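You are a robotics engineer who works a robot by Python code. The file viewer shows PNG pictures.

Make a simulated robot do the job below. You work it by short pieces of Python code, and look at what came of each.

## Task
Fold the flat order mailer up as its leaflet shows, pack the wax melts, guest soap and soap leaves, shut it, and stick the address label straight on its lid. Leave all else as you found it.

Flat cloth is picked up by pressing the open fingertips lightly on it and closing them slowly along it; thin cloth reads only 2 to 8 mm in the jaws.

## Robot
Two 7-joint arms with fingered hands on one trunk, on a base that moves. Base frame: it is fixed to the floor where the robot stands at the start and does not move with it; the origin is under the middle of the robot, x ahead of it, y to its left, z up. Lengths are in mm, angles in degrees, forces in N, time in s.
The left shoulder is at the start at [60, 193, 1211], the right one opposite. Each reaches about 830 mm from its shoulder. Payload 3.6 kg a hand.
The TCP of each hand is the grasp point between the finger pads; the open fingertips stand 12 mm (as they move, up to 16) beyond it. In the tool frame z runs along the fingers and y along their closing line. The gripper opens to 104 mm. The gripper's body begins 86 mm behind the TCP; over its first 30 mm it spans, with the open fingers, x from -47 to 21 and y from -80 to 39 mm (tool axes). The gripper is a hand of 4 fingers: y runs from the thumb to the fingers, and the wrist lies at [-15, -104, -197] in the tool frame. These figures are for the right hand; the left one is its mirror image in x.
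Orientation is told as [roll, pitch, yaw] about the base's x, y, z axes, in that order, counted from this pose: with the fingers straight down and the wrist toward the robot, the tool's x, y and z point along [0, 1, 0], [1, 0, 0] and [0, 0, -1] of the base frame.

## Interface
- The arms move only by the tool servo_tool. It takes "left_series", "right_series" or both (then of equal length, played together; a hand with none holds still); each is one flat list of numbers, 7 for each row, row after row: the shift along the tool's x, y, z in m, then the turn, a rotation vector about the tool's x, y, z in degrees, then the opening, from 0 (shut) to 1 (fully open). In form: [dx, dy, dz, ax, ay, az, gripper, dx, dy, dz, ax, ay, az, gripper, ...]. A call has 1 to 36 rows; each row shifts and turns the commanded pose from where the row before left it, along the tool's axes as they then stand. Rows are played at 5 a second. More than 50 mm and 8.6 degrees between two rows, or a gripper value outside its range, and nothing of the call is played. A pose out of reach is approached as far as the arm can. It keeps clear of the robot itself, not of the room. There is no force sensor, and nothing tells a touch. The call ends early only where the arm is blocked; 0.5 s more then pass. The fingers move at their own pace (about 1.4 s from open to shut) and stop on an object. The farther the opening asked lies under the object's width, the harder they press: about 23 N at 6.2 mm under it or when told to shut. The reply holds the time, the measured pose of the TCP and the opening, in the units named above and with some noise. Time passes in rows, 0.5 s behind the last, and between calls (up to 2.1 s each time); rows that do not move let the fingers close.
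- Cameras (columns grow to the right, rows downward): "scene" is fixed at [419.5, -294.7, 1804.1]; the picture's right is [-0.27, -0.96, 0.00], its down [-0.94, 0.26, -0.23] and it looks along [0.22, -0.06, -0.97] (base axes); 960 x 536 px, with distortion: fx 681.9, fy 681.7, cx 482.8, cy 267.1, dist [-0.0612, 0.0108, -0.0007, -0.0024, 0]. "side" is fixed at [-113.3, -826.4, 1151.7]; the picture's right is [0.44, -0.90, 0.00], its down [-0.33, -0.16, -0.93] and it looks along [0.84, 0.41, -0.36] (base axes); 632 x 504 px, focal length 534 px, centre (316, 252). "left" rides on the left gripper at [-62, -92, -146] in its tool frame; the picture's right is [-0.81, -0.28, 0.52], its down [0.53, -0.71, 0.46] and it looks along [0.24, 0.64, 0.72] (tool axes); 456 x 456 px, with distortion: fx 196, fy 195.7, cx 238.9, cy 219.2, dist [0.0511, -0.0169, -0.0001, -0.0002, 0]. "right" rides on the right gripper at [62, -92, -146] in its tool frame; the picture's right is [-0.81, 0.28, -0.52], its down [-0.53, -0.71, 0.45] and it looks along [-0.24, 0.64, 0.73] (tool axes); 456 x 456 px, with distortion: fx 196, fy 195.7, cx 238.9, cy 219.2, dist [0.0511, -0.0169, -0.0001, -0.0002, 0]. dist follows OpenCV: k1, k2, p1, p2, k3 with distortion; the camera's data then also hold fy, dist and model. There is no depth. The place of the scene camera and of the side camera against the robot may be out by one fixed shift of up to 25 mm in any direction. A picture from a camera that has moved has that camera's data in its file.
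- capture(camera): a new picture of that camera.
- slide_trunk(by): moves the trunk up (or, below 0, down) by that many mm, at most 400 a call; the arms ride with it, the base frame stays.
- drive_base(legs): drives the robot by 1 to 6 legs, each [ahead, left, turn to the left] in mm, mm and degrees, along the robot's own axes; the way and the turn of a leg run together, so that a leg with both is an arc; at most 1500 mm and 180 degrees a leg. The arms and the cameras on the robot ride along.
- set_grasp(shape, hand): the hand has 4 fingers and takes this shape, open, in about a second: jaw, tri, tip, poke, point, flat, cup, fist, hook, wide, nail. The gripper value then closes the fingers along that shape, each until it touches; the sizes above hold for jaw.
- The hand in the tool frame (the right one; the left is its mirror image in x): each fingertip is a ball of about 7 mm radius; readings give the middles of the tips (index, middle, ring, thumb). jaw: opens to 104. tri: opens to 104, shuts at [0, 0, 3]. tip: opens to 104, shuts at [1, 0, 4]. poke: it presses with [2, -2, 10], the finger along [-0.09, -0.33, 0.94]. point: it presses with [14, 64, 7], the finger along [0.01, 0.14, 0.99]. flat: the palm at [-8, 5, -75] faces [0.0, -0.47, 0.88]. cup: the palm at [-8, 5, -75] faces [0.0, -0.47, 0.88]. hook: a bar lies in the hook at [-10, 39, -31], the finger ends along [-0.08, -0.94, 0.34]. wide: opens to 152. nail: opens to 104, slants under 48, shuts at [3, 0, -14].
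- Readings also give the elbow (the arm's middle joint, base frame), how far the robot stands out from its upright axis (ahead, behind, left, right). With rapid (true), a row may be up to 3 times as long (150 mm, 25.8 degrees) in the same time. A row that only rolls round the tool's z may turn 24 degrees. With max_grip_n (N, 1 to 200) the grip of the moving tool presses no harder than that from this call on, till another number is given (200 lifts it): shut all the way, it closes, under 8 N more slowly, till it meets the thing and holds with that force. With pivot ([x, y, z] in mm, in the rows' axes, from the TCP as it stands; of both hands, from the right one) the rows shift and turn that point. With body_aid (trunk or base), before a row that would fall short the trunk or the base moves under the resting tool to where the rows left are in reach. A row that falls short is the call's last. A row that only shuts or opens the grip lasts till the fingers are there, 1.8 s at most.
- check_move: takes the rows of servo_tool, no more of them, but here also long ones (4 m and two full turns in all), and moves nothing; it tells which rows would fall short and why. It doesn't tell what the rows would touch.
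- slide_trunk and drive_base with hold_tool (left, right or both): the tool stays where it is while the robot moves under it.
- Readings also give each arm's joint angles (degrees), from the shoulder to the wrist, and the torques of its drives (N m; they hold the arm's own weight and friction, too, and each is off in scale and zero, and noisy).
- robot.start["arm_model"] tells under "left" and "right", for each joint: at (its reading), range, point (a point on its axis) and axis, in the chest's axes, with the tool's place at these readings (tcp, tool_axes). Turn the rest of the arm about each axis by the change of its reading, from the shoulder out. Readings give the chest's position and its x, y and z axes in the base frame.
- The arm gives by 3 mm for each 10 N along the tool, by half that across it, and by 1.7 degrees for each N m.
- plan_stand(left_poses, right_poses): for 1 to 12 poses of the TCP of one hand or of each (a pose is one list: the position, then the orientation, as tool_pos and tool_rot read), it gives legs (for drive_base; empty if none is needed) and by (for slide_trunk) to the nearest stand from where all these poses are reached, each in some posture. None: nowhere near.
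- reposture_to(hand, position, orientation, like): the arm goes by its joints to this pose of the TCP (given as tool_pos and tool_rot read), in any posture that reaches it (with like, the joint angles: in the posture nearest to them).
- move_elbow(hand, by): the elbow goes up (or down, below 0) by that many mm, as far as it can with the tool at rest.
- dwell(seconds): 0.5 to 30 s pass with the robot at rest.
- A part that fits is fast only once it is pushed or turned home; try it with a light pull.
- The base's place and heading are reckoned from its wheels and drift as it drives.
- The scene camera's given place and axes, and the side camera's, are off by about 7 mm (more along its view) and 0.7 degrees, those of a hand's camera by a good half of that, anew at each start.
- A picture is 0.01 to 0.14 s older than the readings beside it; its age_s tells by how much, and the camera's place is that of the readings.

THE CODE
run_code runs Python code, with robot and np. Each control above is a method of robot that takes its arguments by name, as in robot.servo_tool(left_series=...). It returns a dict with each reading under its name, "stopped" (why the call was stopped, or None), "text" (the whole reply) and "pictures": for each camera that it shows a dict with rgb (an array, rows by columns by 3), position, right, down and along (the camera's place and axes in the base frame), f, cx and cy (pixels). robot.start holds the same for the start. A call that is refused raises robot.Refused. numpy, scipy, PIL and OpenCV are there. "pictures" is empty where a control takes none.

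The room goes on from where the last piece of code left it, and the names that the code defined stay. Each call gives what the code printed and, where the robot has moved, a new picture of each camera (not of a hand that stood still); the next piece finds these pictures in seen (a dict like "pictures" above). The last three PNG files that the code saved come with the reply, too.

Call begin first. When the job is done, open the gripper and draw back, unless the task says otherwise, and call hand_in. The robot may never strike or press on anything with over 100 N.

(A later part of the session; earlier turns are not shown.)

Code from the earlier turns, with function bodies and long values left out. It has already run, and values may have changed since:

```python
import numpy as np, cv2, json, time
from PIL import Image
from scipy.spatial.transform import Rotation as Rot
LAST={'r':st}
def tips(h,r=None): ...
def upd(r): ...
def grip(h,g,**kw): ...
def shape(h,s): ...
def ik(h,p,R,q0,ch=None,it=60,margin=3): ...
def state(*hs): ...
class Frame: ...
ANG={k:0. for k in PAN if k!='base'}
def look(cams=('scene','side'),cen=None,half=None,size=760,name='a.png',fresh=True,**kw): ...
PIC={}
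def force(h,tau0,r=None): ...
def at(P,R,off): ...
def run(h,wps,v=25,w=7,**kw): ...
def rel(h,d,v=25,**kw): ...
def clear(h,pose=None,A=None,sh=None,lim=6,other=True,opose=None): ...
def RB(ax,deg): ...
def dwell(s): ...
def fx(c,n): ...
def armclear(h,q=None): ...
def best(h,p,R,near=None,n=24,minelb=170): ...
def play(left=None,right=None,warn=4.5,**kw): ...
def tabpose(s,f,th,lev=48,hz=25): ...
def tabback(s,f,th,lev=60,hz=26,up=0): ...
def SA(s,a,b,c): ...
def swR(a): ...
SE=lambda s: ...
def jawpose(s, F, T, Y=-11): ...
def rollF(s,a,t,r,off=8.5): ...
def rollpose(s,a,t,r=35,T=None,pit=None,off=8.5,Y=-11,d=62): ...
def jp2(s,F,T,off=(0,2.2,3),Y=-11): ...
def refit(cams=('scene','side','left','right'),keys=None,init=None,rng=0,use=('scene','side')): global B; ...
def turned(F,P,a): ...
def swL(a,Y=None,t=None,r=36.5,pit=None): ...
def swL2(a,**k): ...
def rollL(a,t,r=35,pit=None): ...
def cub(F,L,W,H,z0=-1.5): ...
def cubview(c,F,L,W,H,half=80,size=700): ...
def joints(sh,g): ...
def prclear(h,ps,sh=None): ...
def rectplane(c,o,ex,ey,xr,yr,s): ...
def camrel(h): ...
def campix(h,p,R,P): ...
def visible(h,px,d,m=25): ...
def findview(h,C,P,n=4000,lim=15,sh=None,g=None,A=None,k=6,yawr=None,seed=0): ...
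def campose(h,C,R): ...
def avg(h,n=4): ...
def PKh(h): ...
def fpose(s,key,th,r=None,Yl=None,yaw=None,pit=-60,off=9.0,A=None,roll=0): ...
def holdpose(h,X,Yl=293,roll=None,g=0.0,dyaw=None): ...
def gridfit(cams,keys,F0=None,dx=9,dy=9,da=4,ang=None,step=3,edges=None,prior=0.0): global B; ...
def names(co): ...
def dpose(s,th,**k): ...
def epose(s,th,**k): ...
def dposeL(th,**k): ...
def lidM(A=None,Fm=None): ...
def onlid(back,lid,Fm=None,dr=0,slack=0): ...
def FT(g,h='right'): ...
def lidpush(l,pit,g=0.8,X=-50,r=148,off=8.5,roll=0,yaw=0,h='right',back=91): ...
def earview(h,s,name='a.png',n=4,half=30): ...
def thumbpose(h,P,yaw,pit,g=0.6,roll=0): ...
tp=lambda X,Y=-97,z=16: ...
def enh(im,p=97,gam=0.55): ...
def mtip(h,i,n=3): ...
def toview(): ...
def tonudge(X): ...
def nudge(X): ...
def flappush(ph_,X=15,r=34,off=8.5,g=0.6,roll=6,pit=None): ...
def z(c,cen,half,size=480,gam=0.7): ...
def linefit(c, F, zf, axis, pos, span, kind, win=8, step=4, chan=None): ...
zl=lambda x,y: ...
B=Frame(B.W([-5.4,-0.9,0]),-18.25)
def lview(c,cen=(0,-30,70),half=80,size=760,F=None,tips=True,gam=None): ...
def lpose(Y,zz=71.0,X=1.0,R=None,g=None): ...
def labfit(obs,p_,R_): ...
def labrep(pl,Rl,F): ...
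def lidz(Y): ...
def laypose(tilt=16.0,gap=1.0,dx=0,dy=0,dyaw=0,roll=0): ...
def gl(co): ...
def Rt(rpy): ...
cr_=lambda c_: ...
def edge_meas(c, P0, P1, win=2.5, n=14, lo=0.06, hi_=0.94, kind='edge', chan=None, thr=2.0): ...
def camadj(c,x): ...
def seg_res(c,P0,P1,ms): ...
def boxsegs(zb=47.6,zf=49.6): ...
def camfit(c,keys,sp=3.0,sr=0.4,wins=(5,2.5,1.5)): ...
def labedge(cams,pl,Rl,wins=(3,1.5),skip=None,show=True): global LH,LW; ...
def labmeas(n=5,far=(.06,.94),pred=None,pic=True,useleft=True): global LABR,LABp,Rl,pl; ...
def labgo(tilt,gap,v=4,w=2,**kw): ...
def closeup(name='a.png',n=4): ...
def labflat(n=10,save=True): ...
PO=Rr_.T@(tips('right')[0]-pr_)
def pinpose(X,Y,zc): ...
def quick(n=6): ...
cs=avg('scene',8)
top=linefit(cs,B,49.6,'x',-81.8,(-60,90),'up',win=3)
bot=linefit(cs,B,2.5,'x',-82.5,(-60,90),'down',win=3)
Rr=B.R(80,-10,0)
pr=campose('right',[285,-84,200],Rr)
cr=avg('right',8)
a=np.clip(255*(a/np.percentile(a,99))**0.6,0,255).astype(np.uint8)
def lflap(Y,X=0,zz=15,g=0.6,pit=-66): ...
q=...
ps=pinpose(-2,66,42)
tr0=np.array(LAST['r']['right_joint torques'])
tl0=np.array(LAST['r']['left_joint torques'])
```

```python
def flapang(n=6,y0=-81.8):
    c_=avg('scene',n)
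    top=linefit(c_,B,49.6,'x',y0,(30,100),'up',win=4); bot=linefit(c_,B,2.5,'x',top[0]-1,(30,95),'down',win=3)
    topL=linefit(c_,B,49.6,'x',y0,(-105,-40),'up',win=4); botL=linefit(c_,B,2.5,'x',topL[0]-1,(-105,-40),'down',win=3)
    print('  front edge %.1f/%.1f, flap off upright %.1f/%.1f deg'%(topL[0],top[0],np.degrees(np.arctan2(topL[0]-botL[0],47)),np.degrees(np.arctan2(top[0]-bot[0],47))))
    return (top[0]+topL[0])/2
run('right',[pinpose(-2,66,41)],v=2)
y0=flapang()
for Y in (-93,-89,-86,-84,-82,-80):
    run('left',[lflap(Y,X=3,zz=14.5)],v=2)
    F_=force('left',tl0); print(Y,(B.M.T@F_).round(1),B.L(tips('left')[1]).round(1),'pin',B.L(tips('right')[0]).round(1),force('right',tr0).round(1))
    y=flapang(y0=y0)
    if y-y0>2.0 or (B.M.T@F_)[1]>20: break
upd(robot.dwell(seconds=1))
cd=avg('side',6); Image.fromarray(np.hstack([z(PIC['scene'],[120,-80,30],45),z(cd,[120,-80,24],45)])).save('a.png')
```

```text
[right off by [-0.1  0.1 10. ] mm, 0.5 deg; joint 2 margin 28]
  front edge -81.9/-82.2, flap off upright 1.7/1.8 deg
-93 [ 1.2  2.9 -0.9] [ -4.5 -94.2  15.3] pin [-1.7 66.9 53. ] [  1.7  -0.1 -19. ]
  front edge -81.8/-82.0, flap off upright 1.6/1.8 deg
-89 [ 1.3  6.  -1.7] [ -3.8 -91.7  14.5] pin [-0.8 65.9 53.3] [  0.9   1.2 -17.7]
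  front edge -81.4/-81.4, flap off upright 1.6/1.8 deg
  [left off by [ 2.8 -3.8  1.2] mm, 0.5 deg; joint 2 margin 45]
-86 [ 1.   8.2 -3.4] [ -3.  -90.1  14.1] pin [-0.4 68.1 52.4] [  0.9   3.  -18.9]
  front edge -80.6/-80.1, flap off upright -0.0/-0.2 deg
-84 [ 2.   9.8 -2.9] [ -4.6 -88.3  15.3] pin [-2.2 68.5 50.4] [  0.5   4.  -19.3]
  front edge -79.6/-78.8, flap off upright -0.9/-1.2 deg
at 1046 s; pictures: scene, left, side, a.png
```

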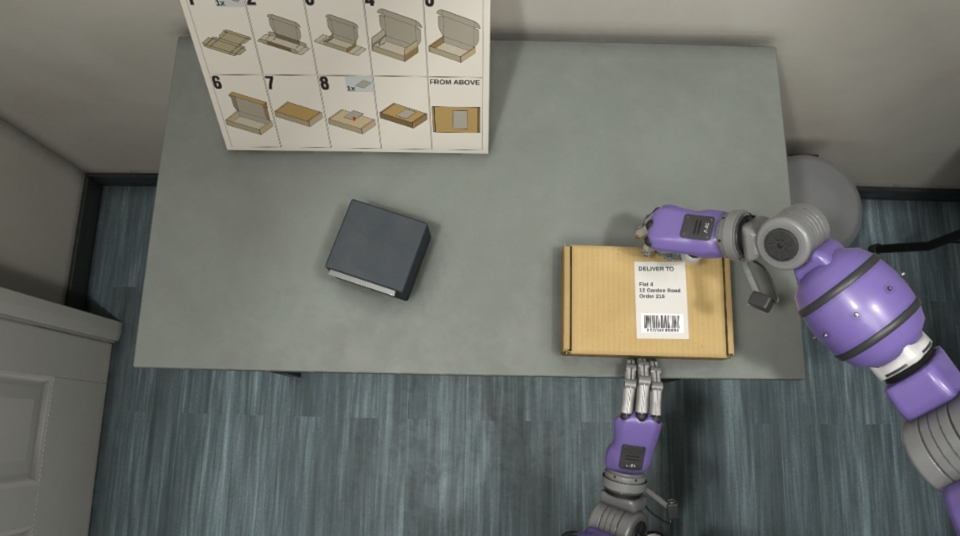

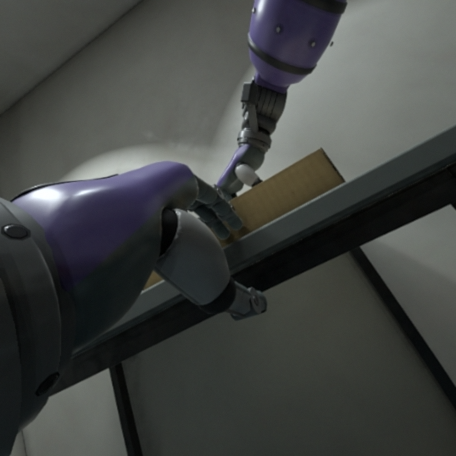

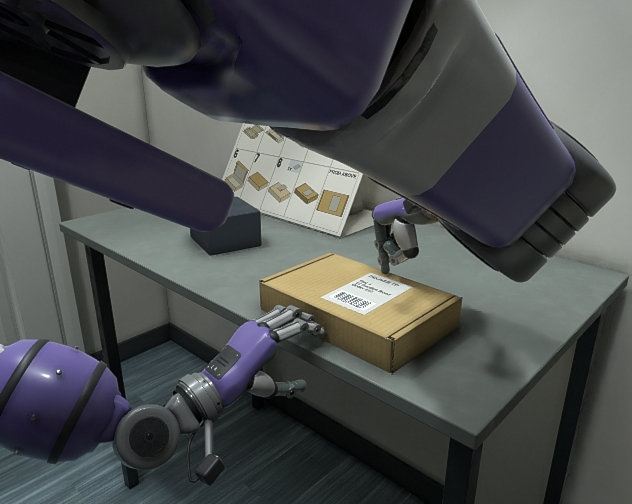

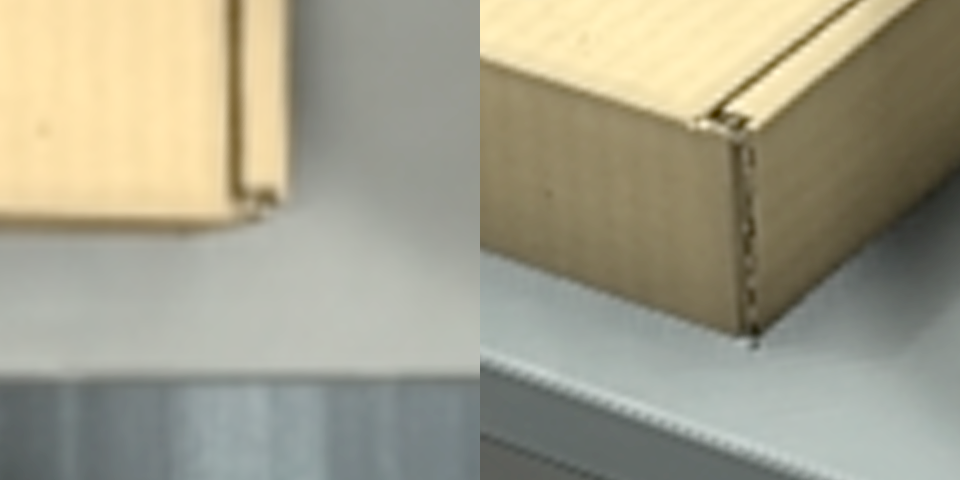

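```python
run('left',[lflap(-92,X=3,zz=14.5)+(2,),lflap(-100,X=3,zz=15)+(4,)])
run('right',[pinpose(-2,66,56)+(2.5,),pinpose(-2,66,80)+(10,),pinpose(110,40,150)+(25,)])
run('left',[lflap(-150,zz=25)+(15,),lflap(-175,X=-60,zz=110)+(25,)])
upd(robot.dwell(seconds=10))
y=flapang(y0=-79)
c_=avg('scene',10); zl=lambda x,y:lidz(y)
sL=linefit(c_,B,zl,'y',-114.5,(-60,60),'dark',win=5); sR=linefit(c_,B,zl,'y',112.8,(-60,60),'dark',win=5); fr=linefit(c_,B,zl,'x',y,(-100,100),'up',win=4)
print(sL,sR,fr)
B=Frame(B.W([(sL[0]+sR[0])/2,fr[0]+81.8,0]),B.yaw+(sL[1]+sR[1]+fr[1])/3)
o3=labflat(); flapang()
cd=avg('side',6); cl=avg('left',5)
Image.fromarray(np.hstack([z(cl,[-120,-80,24],45),z(PIC['scene'],[120,-80,30],45),z(cd,[120,-80,24],45)])).save('b.png'); state()
```

```text
front edge -79.3/-77.9, flap off upright -0.2/-0.1 deg
(-115.41, 0.56, 0.06) (111.84, 0.4, 0.06) (-78.65, 0.55, 0.14)
slitL (-113.65, 0.05, 0.06)
slitR (113.56, -0.06, 0.08)
back (78.74, 0.01, 0.16)
front (-81.79, 0.07, 0.15)
labL (-18.98, 1.14, 0.15)
labR (57.26, 1.06, 0.11)
labFar (57.74, 1.54, 0.03)
labNear (-56.63, 1.21, 0.06)
  front edge -81.9/-81.6, flap off upright -0.2/-0.1 deg
left [347.1, -471.9, 860.9] [-6.1, -65.9, -18.0] err [-2.1 -1.8  1. ] w 65.1 q [-6.7, 40.9, -37.9, 115.5, 61.6, 55.8, -46.7] elb [44.9, -138.2, 984.2]
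right [520.1, -705.8, 937.6] [-0.1, -7.8, 56.9] err [-1.8 -1.6  1. ] w 0.0 q [86.6, 30.5, -62.0, 80.5, 88.9, -59.9, -36.0] elb [190.8, -926.5, 1091.6]
at 1065 s; pictures: scene, right, left, side, a.png, b.png
```

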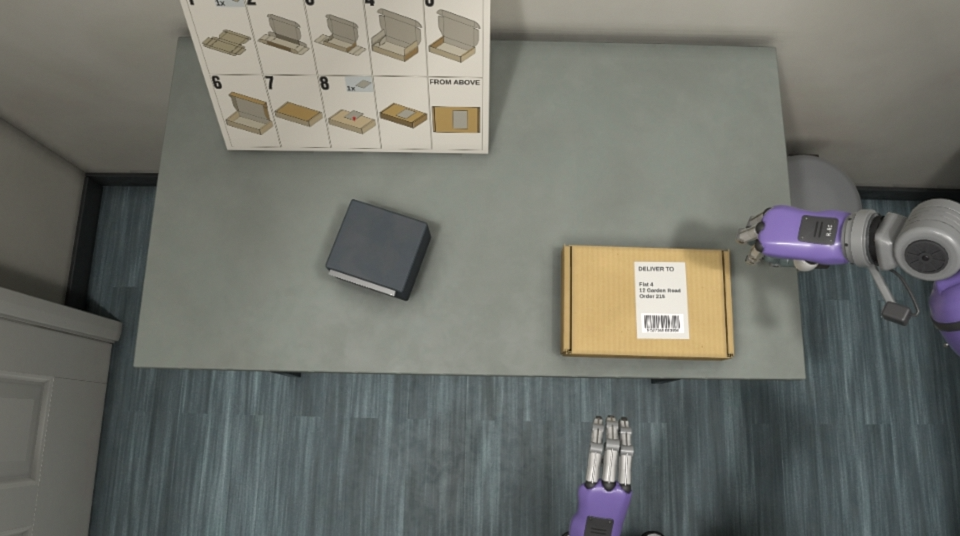

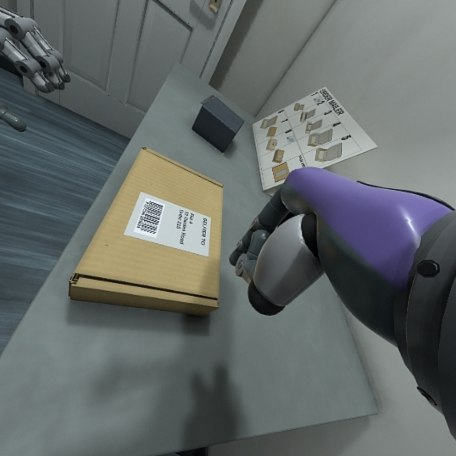

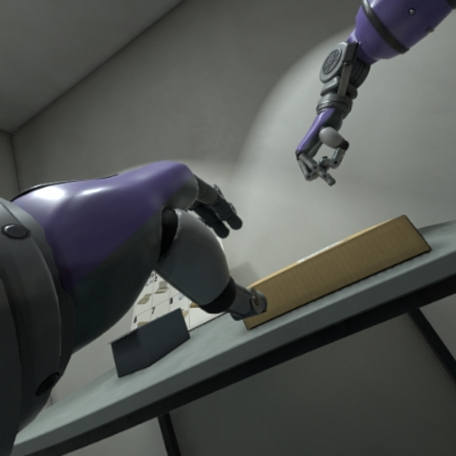

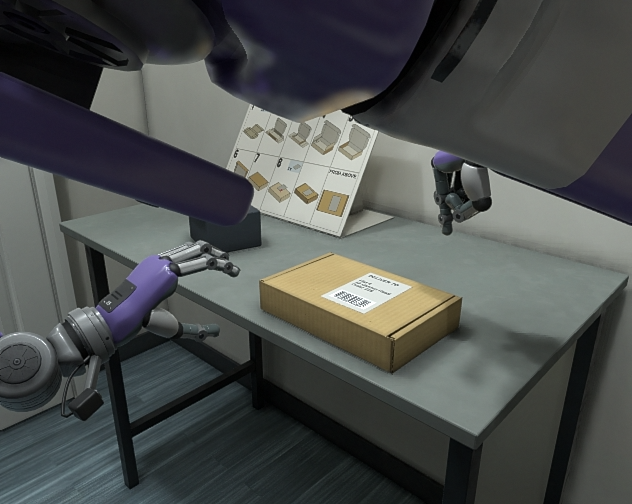

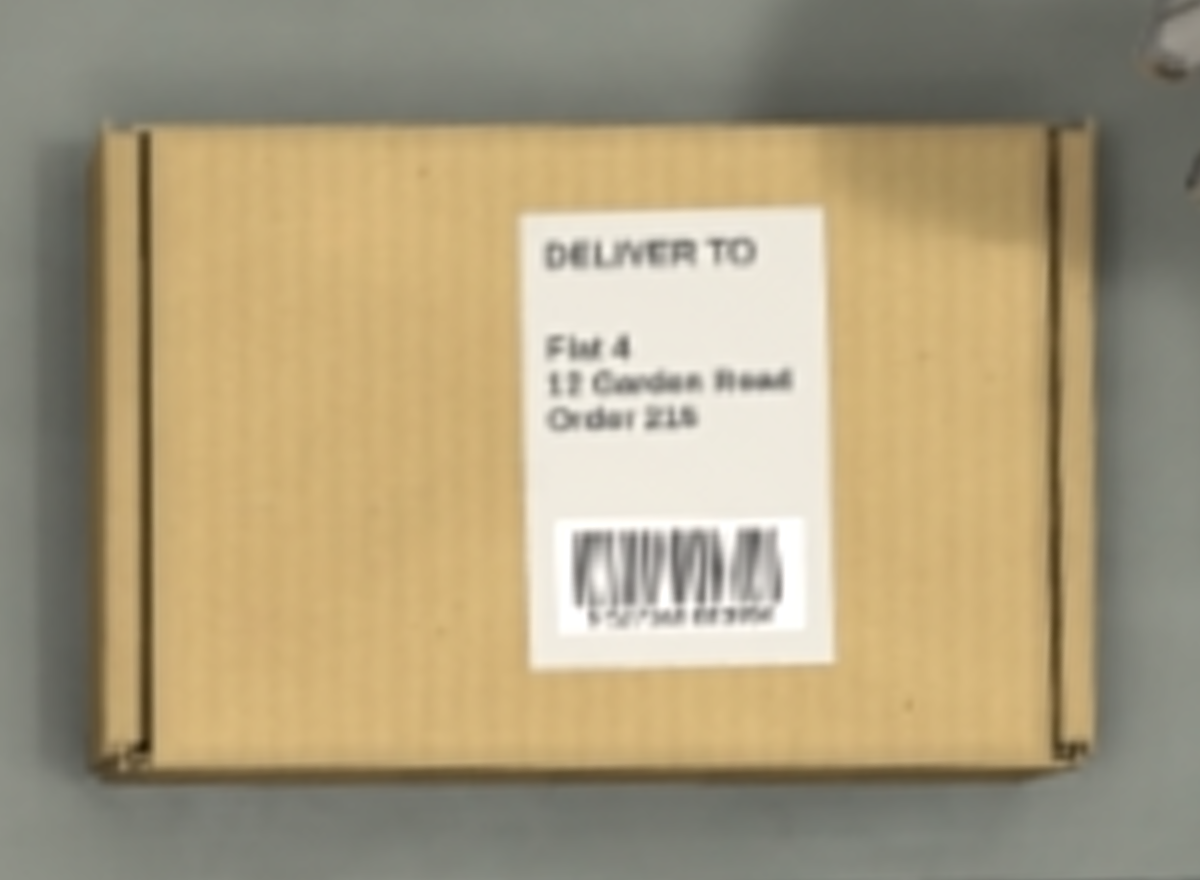

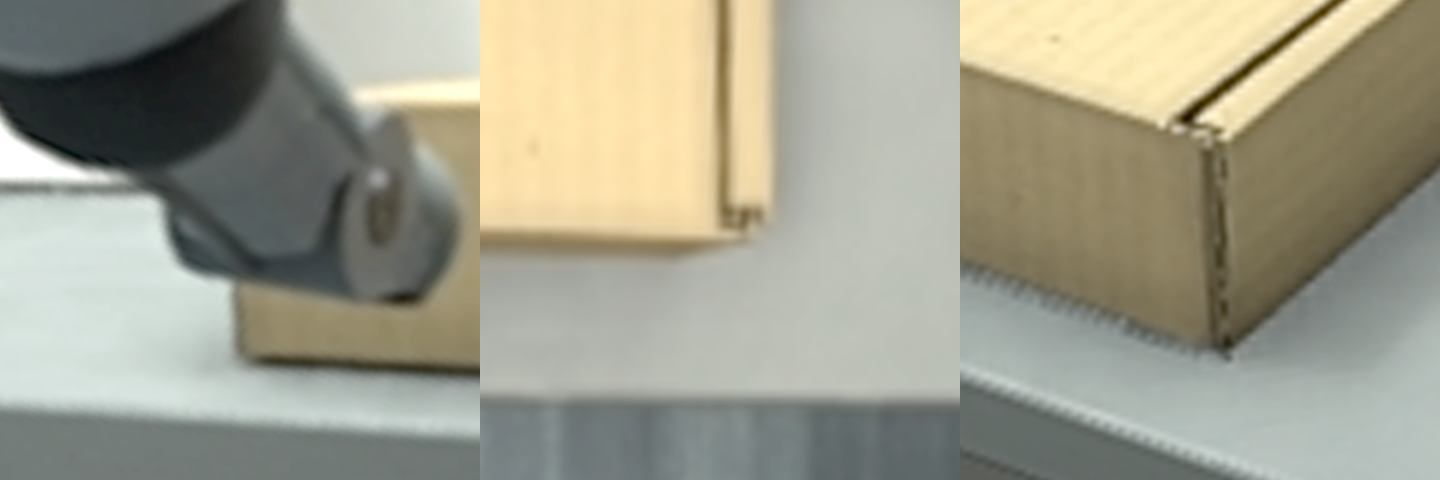

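```python
run('right',[(B.W([200,0,230]),B.R(70,-15,0),None)],v=25)
shape('right','jaw')
run('left',[(B.W([-150,-200,130]),B.R(0,-62,0),1.0)],v=25)
upd(robot.dwell(seconds=8))
flapang(); quick()
s0=robot.start['pictures']['scene']['rgb']; s1=avg('scene',4)['rgb']
Image.fromarray(np.vstack([s0,s1])).save('a.png')
g0=cv2.cvtColor(s0,cv2.COLOR_RGB2GRAY).astype(np.float32); g1=cv2.cvtColor(s1,cv2.COLOR_RGB2GRAY).astype(np.float32)
print('leaflet shift px',cv2.phaseCorrelate(g0[0:160,190:500],g1[0:160,190:500]))
state()
```

```text
front edge -81.9/-81.6, flap off upright -0.2/-0.1 deg
slitL (-113.64, 0.04, 0.06) front (-81.8, 0.07, 0.15) labL (-18.98, 1.12, 0.14) labNear (-56.64, 1.23, 0.06) | rel angle 1.12, rel x 94.7
leaflet shift px ((-0.03243107850417459, 0.02220823392788418), 0.9929474057257175)
left [372.4, -380.9, 915.4] [0.2, -62.0, -18.1] err [-2.1  0.5  2.3] w 96.9 q [-22.1, 56.6, -21.4, 129.4, 77.4, 58.6, -51.7] elb [57.5, -76.6, 1063.6]
right [457.0, -775.9, 1016.6] [0.0, -14.9, 52.4] err [-1.3 -0.2  3.5] w 99.0 q [83.6, 50.5, -53.0, 99.4, 98.4, -59.1, -32.2] elb [108.5, -994.6, 1113.5]
at 1083 s; pictures: scene, right, left, side, a.png
```

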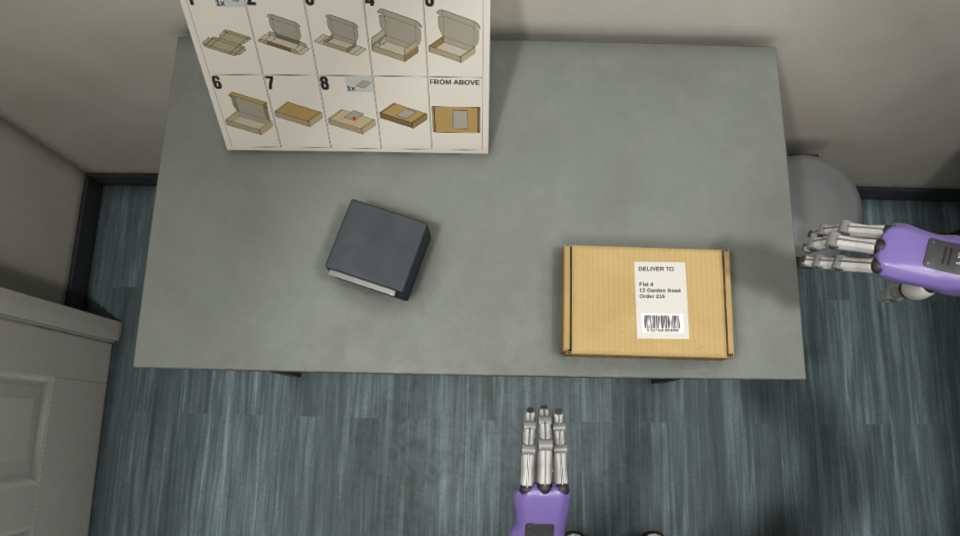

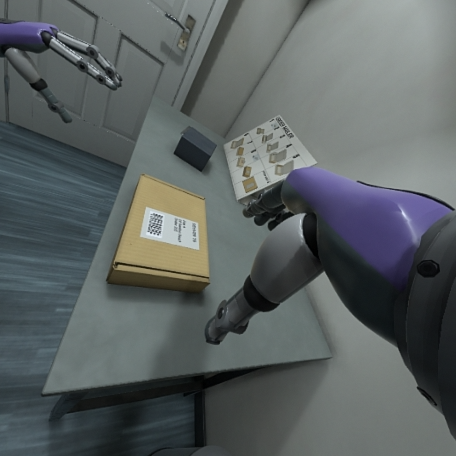

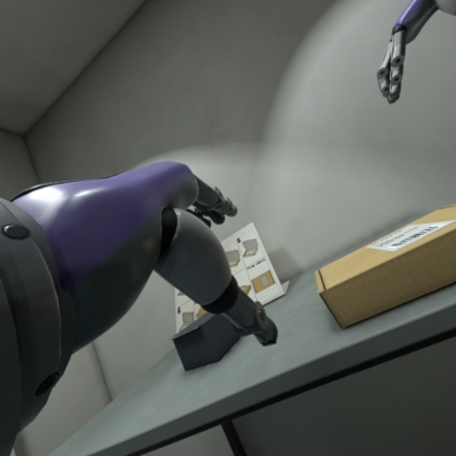

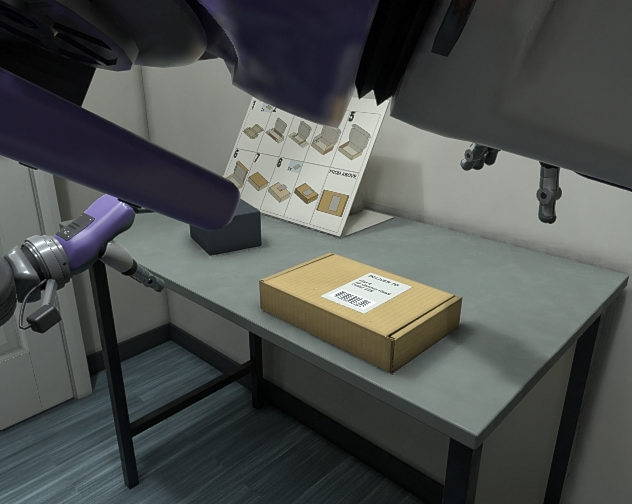

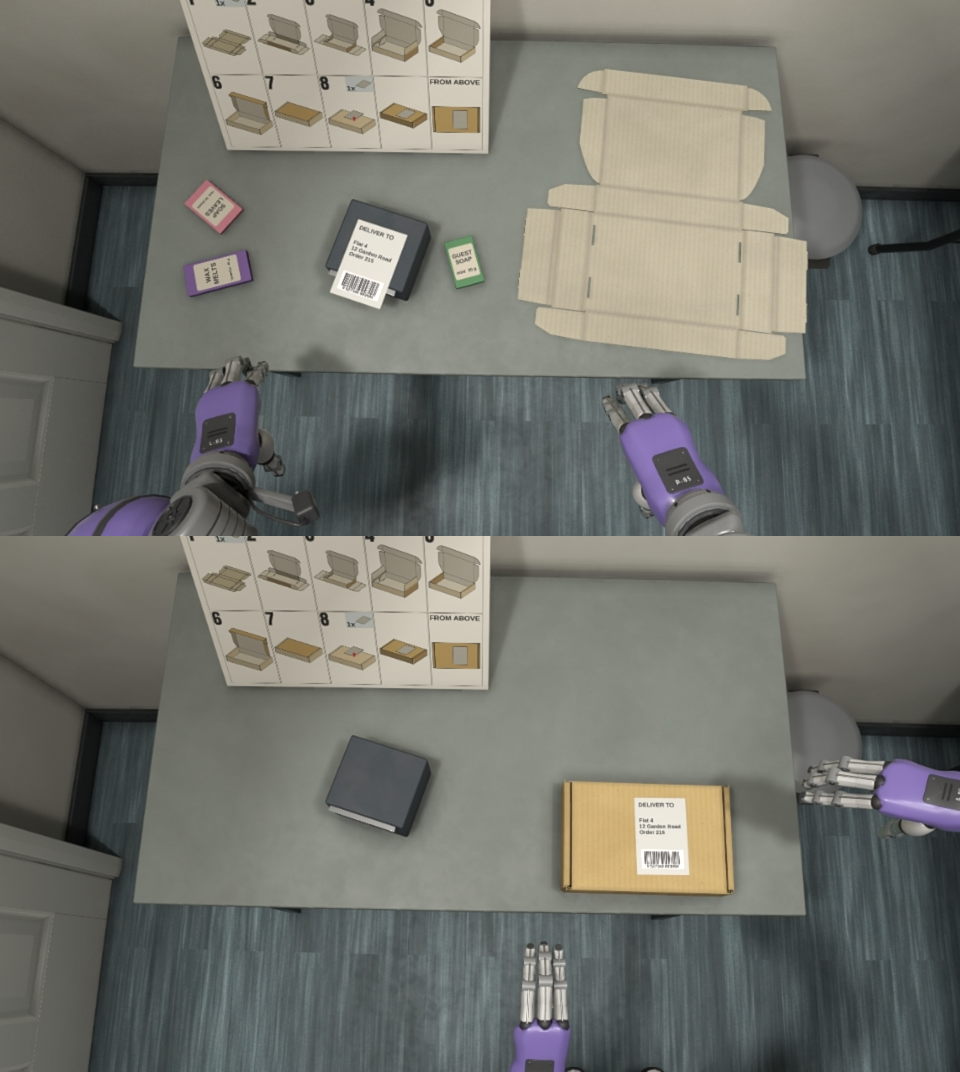

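Request:
hand_in()

```text
Handed in.
```

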